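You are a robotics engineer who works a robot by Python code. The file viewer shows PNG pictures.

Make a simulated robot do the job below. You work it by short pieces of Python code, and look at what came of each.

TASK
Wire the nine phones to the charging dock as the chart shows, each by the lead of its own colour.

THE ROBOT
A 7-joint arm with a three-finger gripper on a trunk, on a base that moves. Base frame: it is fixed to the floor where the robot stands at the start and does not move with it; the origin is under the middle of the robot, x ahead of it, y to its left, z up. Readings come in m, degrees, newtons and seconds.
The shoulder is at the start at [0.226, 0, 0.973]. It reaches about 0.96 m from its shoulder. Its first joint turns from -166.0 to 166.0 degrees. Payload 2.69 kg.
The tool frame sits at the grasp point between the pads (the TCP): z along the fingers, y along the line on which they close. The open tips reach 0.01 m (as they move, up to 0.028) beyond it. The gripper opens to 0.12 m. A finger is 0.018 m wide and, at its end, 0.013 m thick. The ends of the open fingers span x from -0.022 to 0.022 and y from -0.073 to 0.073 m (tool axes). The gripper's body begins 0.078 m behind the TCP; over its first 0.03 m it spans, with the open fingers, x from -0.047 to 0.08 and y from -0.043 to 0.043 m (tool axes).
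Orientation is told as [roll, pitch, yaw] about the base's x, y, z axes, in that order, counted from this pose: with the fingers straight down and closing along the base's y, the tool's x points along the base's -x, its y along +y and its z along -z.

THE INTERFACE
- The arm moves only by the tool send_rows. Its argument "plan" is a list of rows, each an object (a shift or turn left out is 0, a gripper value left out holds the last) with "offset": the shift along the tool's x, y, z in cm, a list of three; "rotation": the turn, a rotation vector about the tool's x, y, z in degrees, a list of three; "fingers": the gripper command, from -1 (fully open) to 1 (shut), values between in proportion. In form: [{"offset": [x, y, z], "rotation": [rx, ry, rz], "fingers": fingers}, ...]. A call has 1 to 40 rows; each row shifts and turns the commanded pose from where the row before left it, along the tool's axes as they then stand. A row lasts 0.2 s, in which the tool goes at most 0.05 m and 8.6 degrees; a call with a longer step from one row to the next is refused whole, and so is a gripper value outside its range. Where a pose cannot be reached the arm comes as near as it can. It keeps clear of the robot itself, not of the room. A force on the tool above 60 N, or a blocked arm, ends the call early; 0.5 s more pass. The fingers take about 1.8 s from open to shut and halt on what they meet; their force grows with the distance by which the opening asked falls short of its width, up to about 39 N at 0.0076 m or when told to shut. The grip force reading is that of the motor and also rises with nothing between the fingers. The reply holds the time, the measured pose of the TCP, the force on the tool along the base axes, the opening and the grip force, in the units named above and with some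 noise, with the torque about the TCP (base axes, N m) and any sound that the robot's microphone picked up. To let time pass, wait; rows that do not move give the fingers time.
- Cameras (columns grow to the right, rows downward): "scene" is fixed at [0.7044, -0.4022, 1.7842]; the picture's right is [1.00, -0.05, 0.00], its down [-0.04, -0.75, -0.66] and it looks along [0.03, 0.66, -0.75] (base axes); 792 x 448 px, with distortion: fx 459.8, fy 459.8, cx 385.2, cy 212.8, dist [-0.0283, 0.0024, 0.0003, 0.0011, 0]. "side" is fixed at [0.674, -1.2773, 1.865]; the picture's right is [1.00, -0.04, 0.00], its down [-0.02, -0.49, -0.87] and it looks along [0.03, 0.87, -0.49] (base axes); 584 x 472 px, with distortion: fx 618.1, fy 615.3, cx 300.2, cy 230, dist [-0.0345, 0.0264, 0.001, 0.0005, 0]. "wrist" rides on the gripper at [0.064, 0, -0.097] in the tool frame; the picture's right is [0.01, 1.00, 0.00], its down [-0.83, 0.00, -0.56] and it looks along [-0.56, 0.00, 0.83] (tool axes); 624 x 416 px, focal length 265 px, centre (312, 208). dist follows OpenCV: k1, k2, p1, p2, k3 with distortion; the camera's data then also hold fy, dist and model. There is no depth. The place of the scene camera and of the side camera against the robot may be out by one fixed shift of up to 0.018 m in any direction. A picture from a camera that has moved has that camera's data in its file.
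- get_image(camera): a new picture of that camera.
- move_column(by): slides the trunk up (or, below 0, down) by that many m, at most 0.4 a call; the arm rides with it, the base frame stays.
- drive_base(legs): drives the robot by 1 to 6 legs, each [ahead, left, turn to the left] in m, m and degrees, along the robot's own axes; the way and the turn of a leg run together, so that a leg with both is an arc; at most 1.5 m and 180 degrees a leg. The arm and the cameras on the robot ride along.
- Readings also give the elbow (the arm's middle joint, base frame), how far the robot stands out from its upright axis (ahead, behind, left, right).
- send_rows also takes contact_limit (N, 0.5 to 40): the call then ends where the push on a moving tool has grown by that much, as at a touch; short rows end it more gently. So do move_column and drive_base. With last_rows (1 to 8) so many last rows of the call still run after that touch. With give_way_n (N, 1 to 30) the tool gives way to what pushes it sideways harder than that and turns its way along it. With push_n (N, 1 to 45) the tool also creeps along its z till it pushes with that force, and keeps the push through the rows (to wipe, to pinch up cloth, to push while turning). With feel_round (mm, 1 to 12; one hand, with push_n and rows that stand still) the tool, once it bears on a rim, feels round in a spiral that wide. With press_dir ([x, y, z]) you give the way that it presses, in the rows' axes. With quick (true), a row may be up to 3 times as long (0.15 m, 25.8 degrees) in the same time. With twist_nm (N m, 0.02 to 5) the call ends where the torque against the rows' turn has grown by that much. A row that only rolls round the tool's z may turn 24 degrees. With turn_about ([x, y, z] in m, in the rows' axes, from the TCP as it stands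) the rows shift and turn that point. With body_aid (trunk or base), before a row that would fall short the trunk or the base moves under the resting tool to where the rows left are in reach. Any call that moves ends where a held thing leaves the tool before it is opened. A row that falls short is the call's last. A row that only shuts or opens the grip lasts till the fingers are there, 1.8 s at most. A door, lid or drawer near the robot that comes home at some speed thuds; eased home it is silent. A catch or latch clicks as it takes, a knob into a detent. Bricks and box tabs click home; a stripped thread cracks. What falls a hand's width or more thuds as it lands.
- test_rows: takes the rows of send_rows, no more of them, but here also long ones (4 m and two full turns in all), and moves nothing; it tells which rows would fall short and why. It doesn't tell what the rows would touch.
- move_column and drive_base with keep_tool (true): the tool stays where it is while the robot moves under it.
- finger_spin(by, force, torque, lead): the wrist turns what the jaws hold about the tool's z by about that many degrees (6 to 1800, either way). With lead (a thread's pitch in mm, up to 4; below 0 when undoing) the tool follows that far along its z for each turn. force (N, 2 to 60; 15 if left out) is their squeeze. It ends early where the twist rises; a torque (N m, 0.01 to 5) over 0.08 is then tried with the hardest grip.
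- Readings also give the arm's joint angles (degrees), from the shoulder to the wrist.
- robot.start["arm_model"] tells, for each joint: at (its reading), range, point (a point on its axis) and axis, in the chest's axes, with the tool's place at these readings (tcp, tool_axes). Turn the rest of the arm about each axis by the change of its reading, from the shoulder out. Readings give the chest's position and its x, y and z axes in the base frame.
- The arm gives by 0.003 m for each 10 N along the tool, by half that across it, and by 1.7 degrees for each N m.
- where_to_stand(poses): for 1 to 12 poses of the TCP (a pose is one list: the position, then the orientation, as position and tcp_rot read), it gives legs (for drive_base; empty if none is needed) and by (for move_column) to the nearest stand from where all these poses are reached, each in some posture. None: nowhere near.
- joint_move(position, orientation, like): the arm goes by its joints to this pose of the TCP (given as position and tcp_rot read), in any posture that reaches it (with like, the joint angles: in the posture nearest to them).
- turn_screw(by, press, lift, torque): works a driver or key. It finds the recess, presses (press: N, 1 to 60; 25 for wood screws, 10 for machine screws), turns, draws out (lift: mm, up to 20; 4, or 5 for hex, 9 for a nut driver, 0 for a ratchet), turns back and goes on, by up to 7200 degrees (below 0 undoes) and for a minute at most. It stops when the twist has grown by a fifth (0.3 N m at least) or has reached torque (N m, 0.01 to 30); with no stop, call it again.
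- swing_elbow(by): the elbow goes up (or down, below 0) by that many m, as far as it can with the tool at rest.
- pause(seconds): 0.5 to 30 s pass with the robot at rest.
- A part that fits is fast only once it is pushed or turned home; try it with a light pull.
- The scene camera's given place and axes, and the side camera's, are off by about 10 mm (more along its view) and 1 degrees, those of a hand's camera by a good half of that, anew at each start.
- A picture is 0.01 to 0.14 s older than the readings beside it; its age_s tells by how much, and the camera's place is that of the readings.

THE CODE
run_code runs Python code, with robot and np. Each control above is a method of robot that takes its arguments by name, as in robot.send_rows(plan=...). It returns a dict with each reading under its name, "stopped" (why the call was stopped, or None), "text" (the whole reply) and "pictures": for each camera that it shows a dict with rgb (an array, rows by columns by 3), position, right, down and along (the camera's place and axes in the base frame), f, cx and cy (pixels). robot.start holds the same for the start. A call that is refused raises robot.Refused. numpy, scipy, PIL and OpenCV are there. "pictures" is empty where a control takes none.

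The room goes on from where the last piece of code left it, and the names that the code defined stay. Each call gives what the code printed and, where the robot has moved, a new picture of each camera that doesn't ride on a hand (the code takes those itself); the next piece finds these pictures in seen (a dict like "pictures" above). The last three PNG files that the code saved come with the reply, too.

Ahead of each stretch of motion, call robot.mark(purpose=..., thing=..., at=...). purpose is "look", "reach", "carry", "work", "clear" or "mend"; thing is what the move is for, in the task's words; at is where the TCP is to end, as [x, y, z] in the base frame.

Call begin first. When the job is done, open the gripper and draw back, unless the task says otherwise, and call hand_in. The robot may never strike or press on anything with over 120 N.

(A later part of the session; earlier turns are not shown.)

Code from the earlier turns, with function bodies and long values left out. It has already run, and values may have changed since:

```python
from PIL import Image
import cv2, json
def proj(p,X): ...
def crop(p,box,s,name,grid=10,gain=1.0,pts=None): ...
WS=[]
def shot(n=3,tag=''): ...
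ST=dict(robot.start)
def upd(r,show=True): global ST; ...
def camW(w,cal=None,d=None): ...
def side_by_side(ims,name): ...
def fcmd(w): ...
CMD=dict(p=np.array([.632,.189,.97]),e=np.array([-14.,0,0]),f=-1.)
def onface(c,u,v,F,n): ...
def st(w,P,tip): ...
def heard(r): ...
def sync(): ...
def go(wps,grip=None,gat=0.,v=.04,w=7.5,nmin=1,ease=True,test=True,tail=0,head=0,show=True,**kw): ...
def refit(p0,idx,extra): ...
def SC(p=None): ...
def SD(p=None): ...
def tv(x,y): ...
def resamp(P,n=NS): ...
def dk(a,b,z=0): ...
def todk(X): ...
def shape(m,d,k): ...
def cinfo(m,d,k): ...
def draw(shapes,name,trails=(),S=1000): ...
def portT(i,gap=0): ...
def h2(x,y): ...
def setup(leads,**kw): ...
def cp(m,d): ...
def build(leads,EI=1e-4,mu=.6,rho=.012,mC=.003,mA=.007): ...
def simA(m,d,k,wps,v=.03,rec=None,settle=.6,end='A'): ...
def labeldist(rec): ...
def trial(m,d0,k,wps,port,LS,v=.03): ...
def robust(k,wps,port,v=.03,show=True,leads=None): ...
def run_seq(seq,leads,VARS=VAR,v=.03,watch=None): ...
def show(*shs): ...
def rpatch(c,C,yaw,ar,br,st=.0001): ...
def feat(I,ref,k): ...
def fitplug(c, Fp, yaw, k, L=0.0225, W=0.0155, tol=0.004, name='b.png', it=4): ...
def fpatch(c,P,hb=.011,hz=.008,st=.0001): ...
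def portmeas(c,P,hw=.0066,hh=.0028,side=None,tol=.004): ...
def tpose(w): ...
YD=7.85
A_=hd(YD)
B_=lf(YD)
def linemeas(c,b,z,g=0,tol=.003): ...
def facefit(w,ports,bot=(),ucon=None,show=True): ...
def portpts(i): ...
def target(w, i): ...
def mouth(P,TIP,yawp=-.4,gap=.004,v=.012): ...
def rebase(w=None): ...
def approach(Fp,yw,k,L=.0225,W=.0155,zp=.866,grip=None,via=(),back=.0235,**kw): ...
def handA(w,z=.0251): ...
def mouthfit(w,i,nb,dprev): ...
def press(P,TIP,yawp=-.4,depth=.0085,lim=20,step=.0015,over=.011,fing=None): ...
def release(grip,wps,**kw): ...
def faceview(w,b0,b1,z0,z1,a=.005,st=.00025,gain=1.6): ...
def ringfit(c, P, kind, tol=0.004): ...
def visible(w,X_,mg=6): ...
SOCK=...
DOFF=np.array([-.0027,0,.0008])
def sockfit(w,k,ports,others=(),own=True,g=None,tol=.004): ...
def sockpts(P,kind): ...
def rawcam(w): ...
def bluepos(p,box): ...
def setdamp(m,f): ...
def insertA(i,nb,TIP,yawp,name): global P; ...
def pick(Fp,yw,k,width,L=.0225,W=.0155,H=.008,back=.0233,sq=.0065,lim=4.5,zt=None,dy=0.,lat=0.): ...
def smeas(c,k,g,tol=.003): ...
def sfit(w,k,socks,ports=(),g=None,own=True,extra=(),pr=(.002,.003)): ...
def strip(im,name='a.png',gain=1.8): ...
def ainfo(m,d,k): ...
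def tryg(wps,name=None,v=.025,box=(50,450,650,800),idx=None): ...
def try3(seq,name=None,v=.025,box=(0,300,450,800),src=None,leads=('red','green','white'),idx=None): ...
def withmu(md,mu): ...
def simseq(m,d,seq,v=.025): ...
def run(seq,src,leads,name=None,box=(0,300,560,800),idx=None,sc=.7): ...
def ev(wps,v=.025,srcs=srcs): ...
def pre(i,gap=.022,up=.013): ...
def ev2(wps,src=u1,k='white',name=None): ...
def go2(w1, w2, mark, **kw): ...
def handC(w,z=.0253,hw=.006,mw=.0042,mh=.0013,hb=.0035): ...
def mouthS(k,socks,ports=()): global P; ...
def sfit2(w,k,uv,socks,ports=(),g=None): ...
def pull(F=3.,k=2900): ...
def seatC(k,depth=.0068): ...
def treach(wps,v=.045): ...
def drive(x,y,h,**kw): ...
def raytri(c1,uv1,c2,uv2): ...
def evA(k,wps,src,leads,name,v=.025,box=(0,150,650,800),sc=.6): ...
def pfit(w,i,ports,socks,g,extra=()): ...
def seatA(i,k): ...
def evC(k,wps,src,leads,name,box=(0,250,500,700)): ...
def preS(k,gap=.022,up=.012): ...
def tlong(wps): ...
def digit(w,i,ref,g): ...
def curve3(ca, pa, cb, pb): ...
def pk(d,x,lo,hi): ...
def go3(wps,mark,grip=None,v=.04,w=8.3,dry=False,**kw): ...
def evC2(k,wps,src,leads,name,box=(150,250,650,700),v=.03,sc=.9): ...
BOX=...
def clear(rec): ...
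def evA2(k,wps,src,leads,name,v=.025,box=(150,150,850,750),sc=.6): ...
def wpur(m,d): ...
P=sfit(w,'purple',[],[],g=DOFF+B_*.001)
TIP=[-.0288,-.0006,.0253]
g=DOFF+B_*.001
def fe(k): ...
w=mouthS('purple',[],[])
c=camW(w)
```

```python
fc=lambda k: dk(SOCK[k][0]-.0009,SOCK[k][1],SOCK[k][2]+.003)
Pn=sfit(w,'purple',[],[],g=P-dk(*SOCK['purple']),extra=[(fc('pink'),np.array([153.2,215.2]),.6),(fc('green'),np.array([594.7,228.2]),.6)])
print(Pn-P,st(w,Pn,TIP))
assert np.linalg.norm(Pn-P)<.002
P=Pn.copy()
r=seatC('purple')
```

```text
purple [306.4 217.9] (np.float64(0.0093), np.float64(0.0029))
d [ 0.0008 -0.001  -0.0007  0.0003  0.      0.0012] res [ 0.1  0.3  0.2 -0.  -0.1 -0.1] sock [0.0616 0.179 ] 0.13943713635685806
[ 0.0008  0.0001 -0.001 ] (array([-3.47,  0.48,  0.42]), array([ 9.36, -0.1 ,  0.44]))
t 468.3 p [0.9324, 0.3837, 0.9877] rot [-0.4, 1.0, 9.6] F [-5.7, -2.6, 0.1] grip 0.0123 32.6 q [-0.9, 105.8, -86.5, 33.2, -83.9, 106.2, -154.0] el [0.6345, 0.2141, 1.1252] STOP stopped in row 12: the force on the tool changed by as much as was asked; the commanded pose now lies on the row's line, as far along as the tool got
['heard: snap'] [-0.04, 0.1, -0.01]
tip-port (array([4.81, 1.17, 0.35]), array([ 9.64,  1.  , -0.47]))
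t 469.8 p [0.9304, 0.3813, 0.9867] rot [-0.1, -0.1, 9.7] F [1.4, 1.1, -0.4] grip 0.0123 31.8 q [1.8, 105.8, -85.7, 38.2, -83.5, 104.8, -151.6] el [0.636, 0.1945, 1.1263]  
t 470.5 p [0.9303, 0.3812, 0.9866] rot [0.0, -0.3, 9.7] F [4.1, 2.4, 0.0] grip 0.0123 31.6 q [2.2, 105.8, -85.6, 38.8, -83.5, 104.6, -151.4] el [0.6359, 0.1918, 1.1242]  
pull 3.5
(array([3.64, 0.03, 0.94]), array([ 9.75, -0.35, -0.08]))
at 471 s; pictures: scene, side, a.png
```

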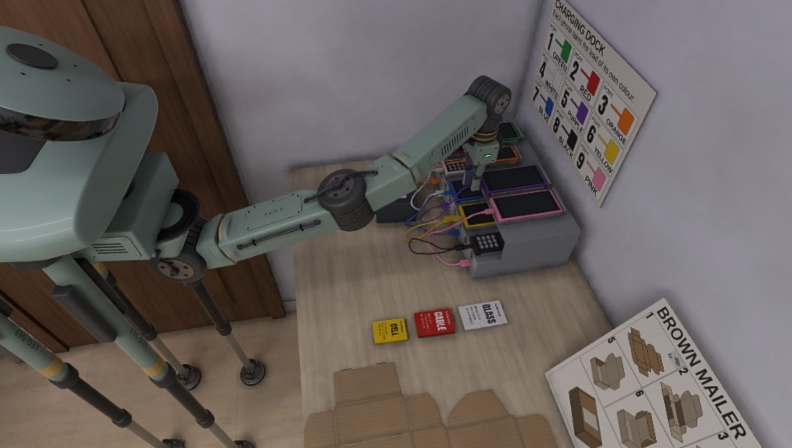

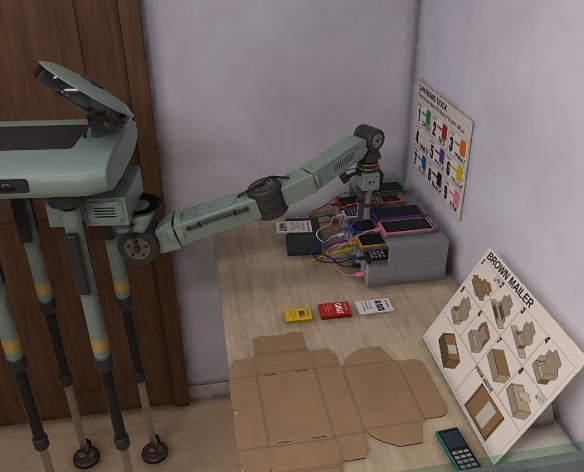

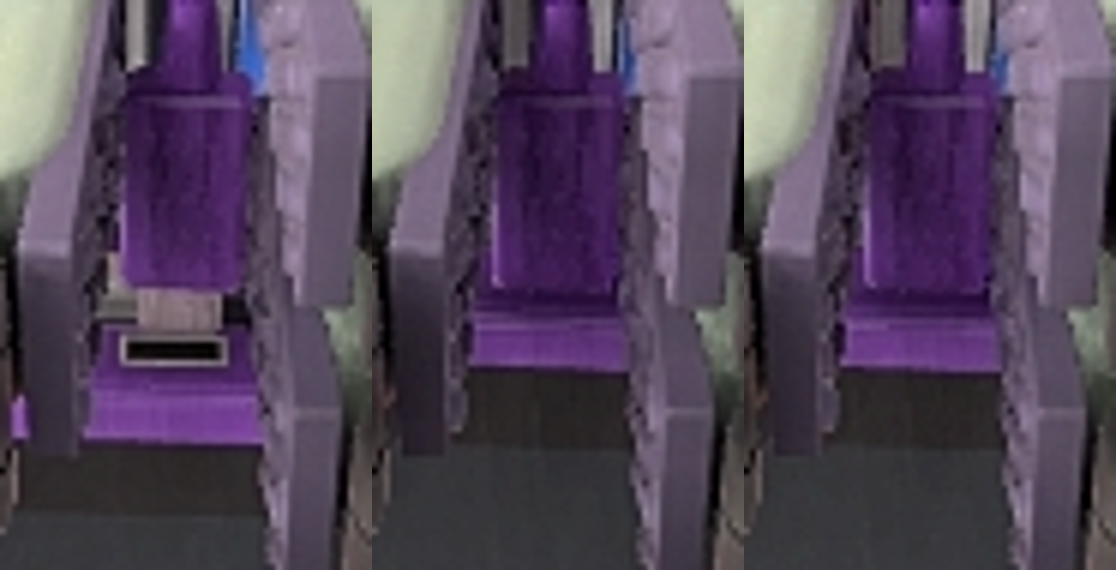

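```python
p0=CMD['p'].copy()
pe=np.array([.73,.35,1.09])
wp_=[(p0+[0,0,.02]-A_*.001,None),(p0+[0,0,.06]-A_*.025,None),(np.array([.83,.365,1.08]),8.5),(pe,YD)]
go3(wp_,None,dry=True,v=.035)
robot.mark(purpose='clear',thing='purple small plug; all nine leads are wired',at=[float(x) for x in pe])
r=upd(robot.send_rows(plan=[{'fingers':fcmd(.021)}]))
r=go3(wp_,None,grip=[(fcmd(.021),0),(-1.,.35)],v=.035)
print(ST['grip_width'])
w=shot(4,'end')
crop(w,(0,0,624,416),2,'a.png',grid=0,gain=1.3)
```

```text
10 rows every row is in reach
t 471.7 p [0.9303, 0.3812, 0.9866] rot [0.0, -0.3, 9.7] F [-0.8, 0.6, -0.5] grip 0.0209 0.2 q [2.1, 105.8, -85.6, 38.7, -83.5, 104.6, -151.5] el [0.6374, 0.195, 1.1258]  
10 rows every row is in reach
t 474.1 p [0.7309, 0.3499, 1.0885] rot [-0.1, -0.2, 8.2] F [0.3, -0.1, 0.3] grip 0.1194 0.0 q [28.0, 113.8, -67.6, 89.1, -64.9, 110.8, -117.5] el [0.5922, 0.045, 1.1822]  
0.1194
at 474 s; pictures: scene, side, a.png
```

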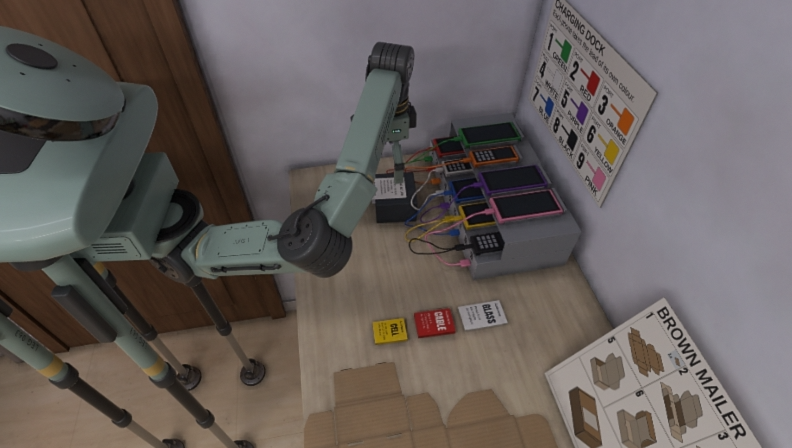

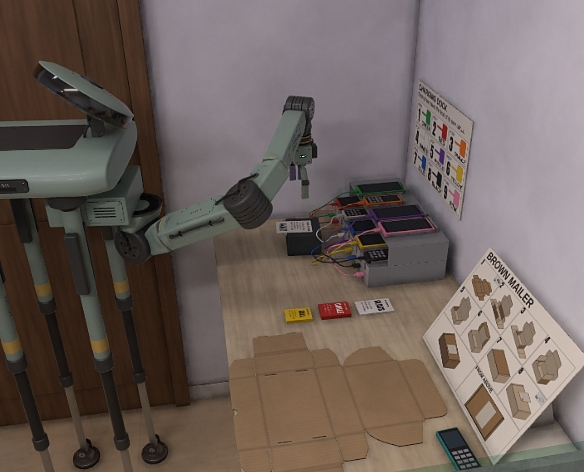

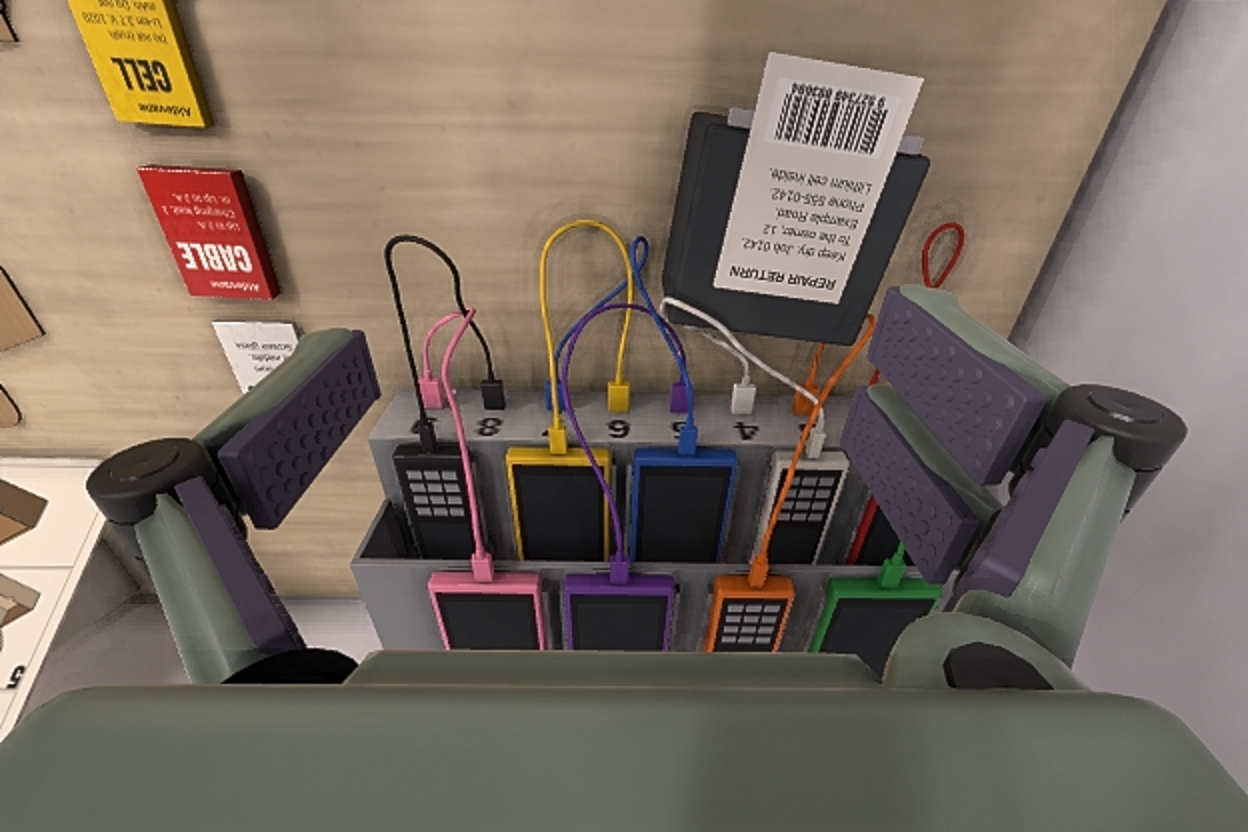

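```python
sc=SC(); sd=SD()
a=Image.fromarray(np.clip(sc['rgb'][0:210,520:670]*1.3,0,255).astype(np.uint8)).resize((600,840),Image.BICUBIC)
b=Image.fromarray(np.clip(sc['rgb'][112:280,375:575]*1.6,0,255).astype(np.uint8)).resize((1000,840),Image.BICUBIC)
side_by_side([a,b],'a.png')
crop(w,(185,170,480,310),5,'b.png',grid=0,gain=1.7)
s0=robot.start['pictures']['scene']['rgb'] if robot.start.get('pictures') else None
if s0 is not None:
    side_by_side([Image.fromarray(np.clip(x[100:448,280:680]*1.3,0,255).astype(np.uint8)).resize((800,696),Image.BICUBIC) for x in (s0,sc['rgb'])],'c.png')
    G0=cv2.cvtColor(np.asarray(s0,np.uint8),cv2.COLOR_RGB2GRAY).astype(np.float32); G1=cv2.cvtColor(np.asarray(sc['rgb'],np.uint8),cv2.COLOR_RGB2GRAY).astype(np.float32)
    for n,(u0,v0,u1,v1) in dict(CELL=(372,316,410,347),CABLE=(413,306,457,339),GLASS=(458,299,509,331),printer=(376,195,416,222),dock=(490,170,570,230),board=(560,330,660,420),card=(335,362,470,430)).items():
        m=cv2.matchTemplate(G1[v0-8:v1+8,u0-8:u1+8],G0[v0:v1,u0:u1],cv2.TM_CCOEFF_NORMED); i,j=np.unravel_index(m.argmax(),m.shape); print(n,j-8,i-8,round(float(m.max()),2))
else: print(robot.start.keys())
```

```text
CELL 0 0 0.88
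CABLE 0 0 0.98
GLASS -1 0 0.93
printer 0 0 0.93
dock 0 0 0.99
board 0 0 0.99
card 0 0 0.97
at 474 s; pictures: a.png, b.png, c.png
```

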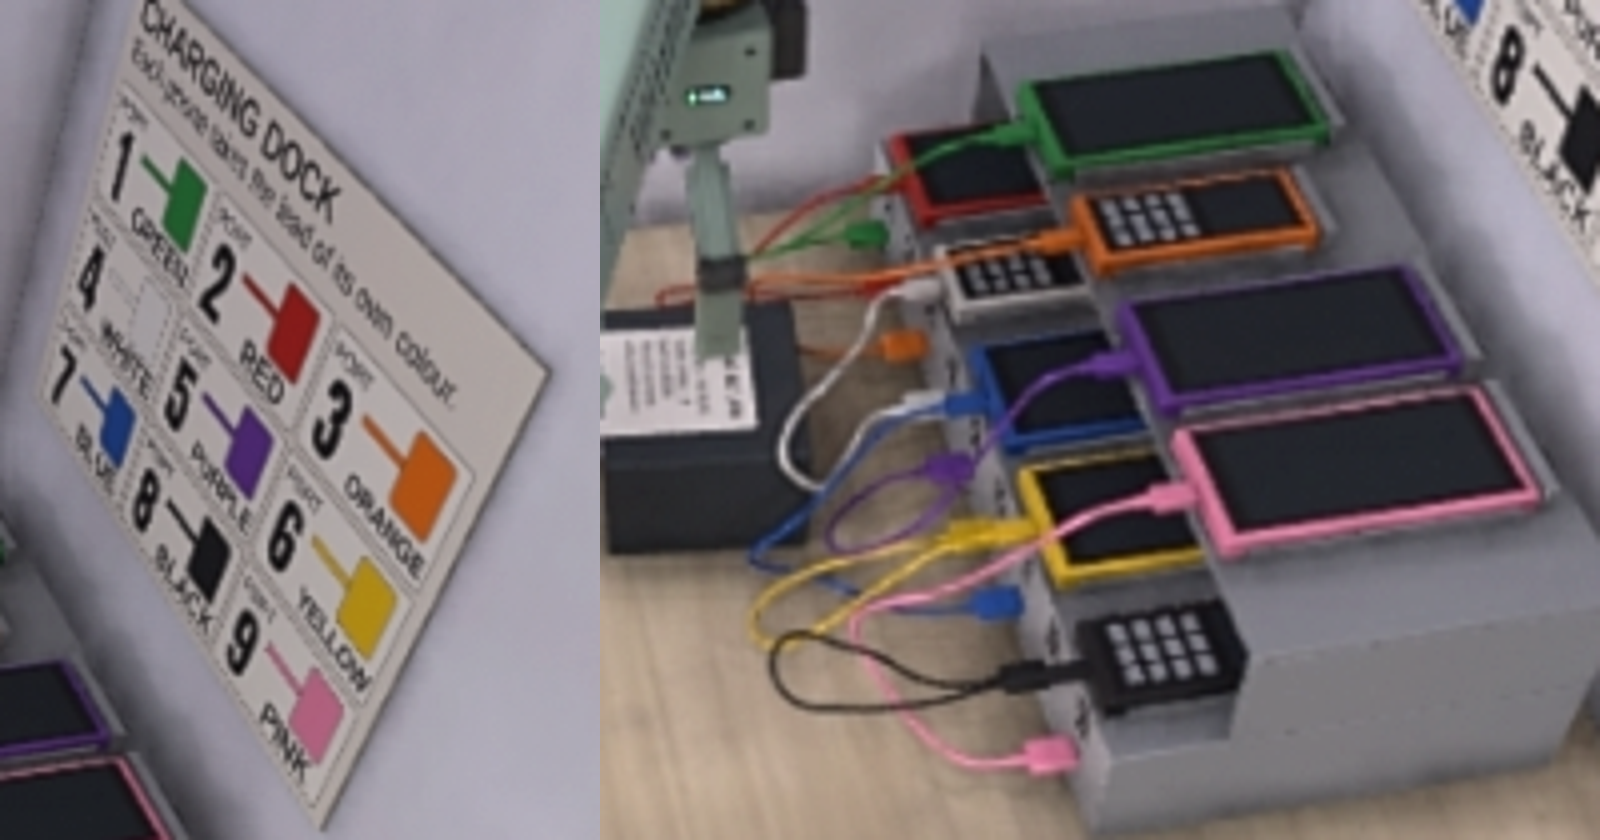

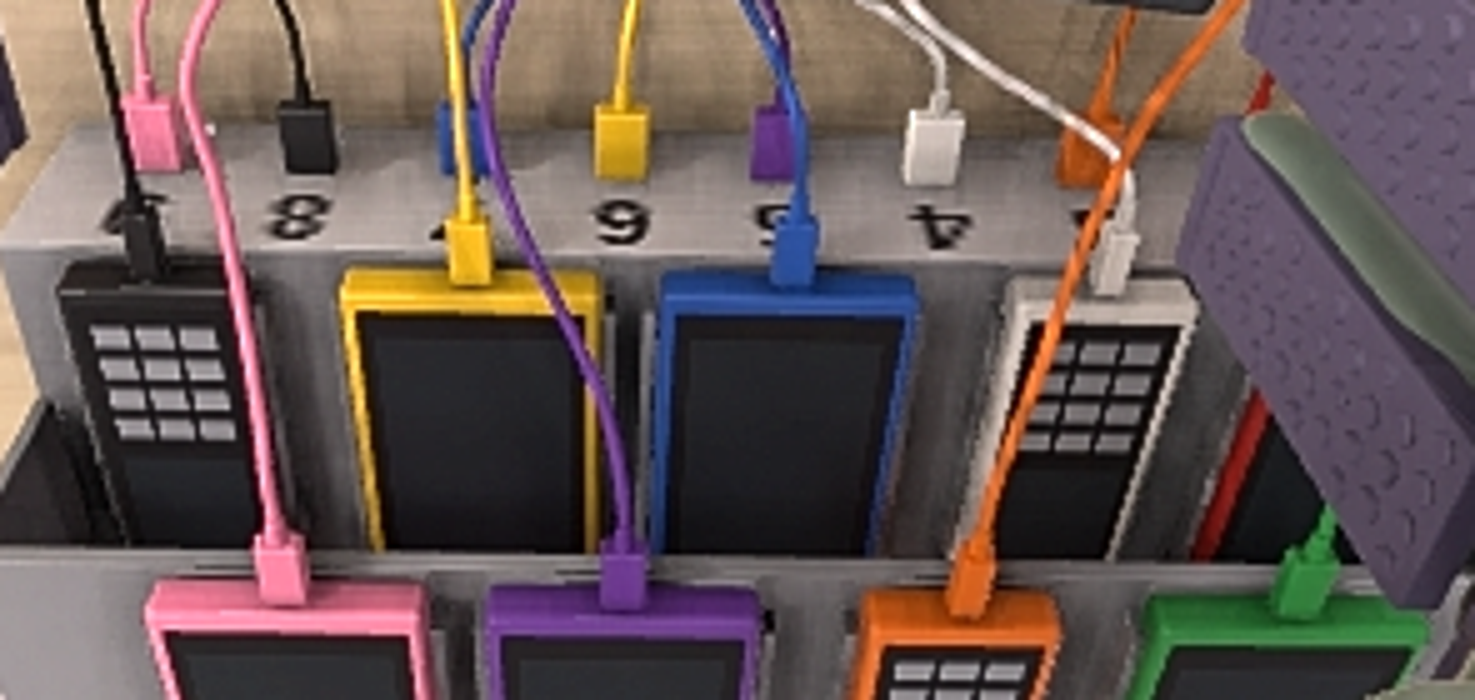

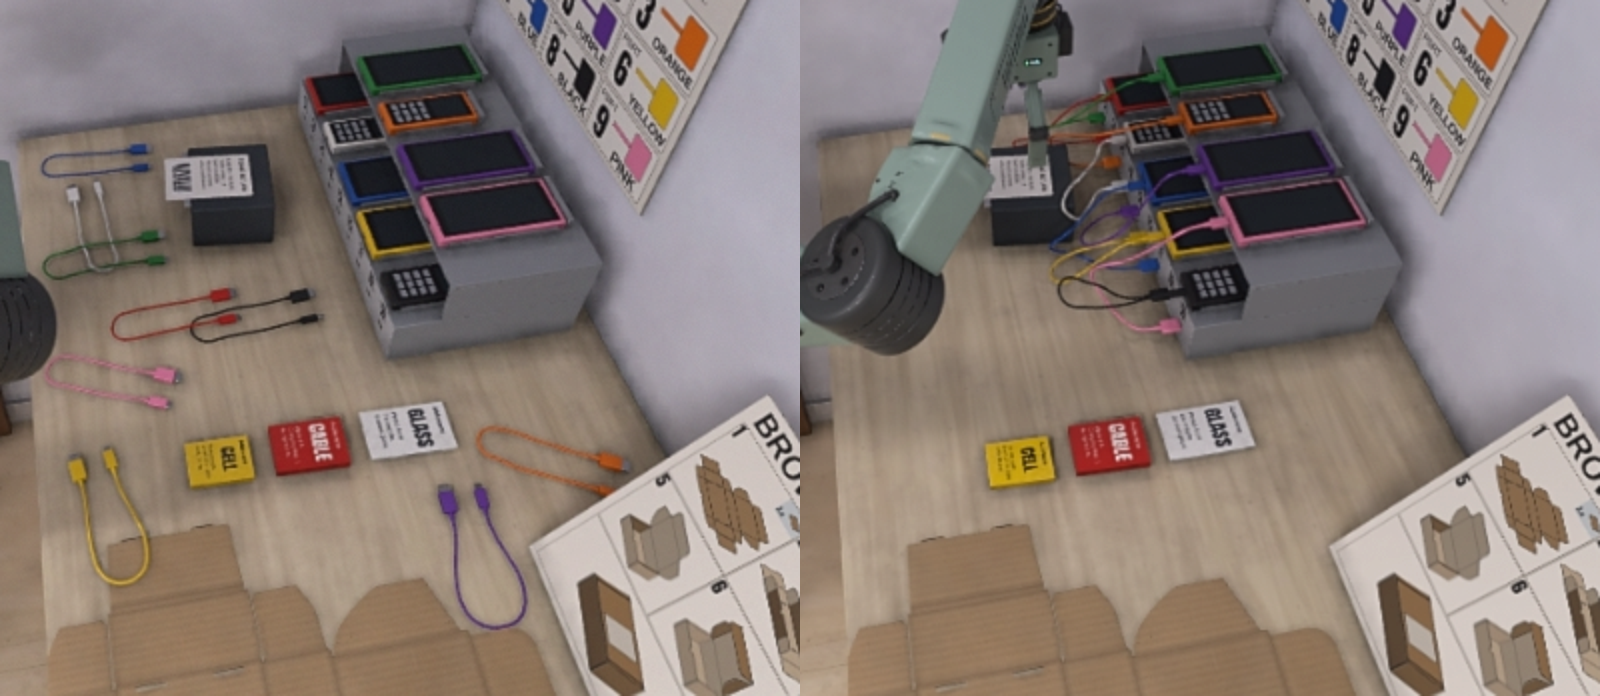

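```python
crop(sd,(295,178,420,285),8,'a.png',grid=0,gain=1.5)
c0=dict(sc); c0['rgb']=np.asarray(s0)
def tv(c,cx,cy,z,h=.055,r=.0005):
    xs=np.arange(cx-h,cx+h,r); ys=np.arange(cy-h,cy+h,r); X,Y=np.meshgrid(xs,ys,indexing='ij')
    uv=proj(c,np.c_[X.ravel(),Y.ravel(),np.full(X.size,z)]).reshape(*X.shape,2).astype(np.float32)
    return cv2.GaussianBlur(cv2.remap(np.asarray(c['rgb'],np.float32),uv[...,0],uv[...,1],cv2.INTER_CUBIC)[...,2],(0,0),2)
for n,(cc,s) in BOX.items():
    a=tv(c0,cc[0],cc[1],cc[2]+s[2],h=s[0]+.008); b=tv(sc,cc[0],cc[1],cc[2]+s[2],h=s[0]+.008)
    _,M=cv2.findTransformECC(a,b,np.eye(2,3,dtype=np.float32),cv2.MOTION_EUCLIDEAN); m_=np.array(a.shape[::-1])/2
    print(n,'shift mm',np.round((M[:,:2]@m_+M[:,2]-m_)*.5,1),'turn',round(float(np.degrees(np.arctan2(M[1,0],M[0,0]))),1))
```

```text
GLASS shift mm [ 0.2 -2.7] turn -1.8
CABLE shift mm [0.3 0.1] turn 0.3
CELL shift mm [-0.1  0.6] turn 0.3
at 474 s; pictures: a.png
```

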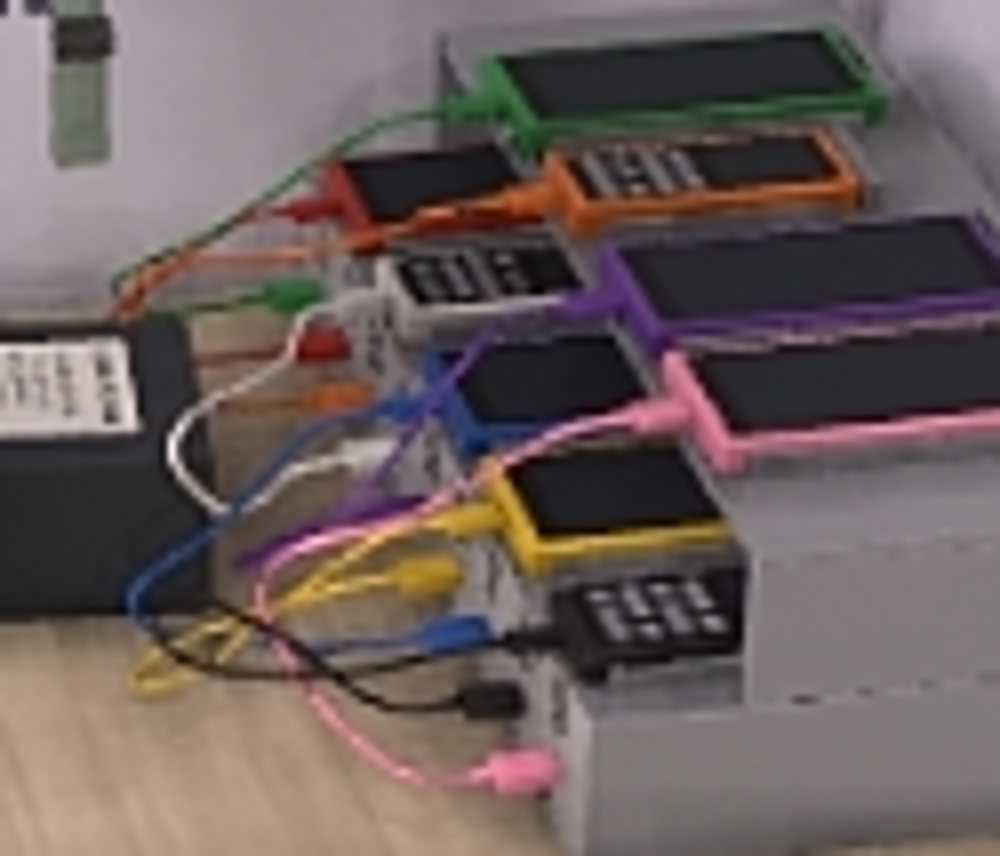

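Request:
hand_in()

```text
Handed in.
```

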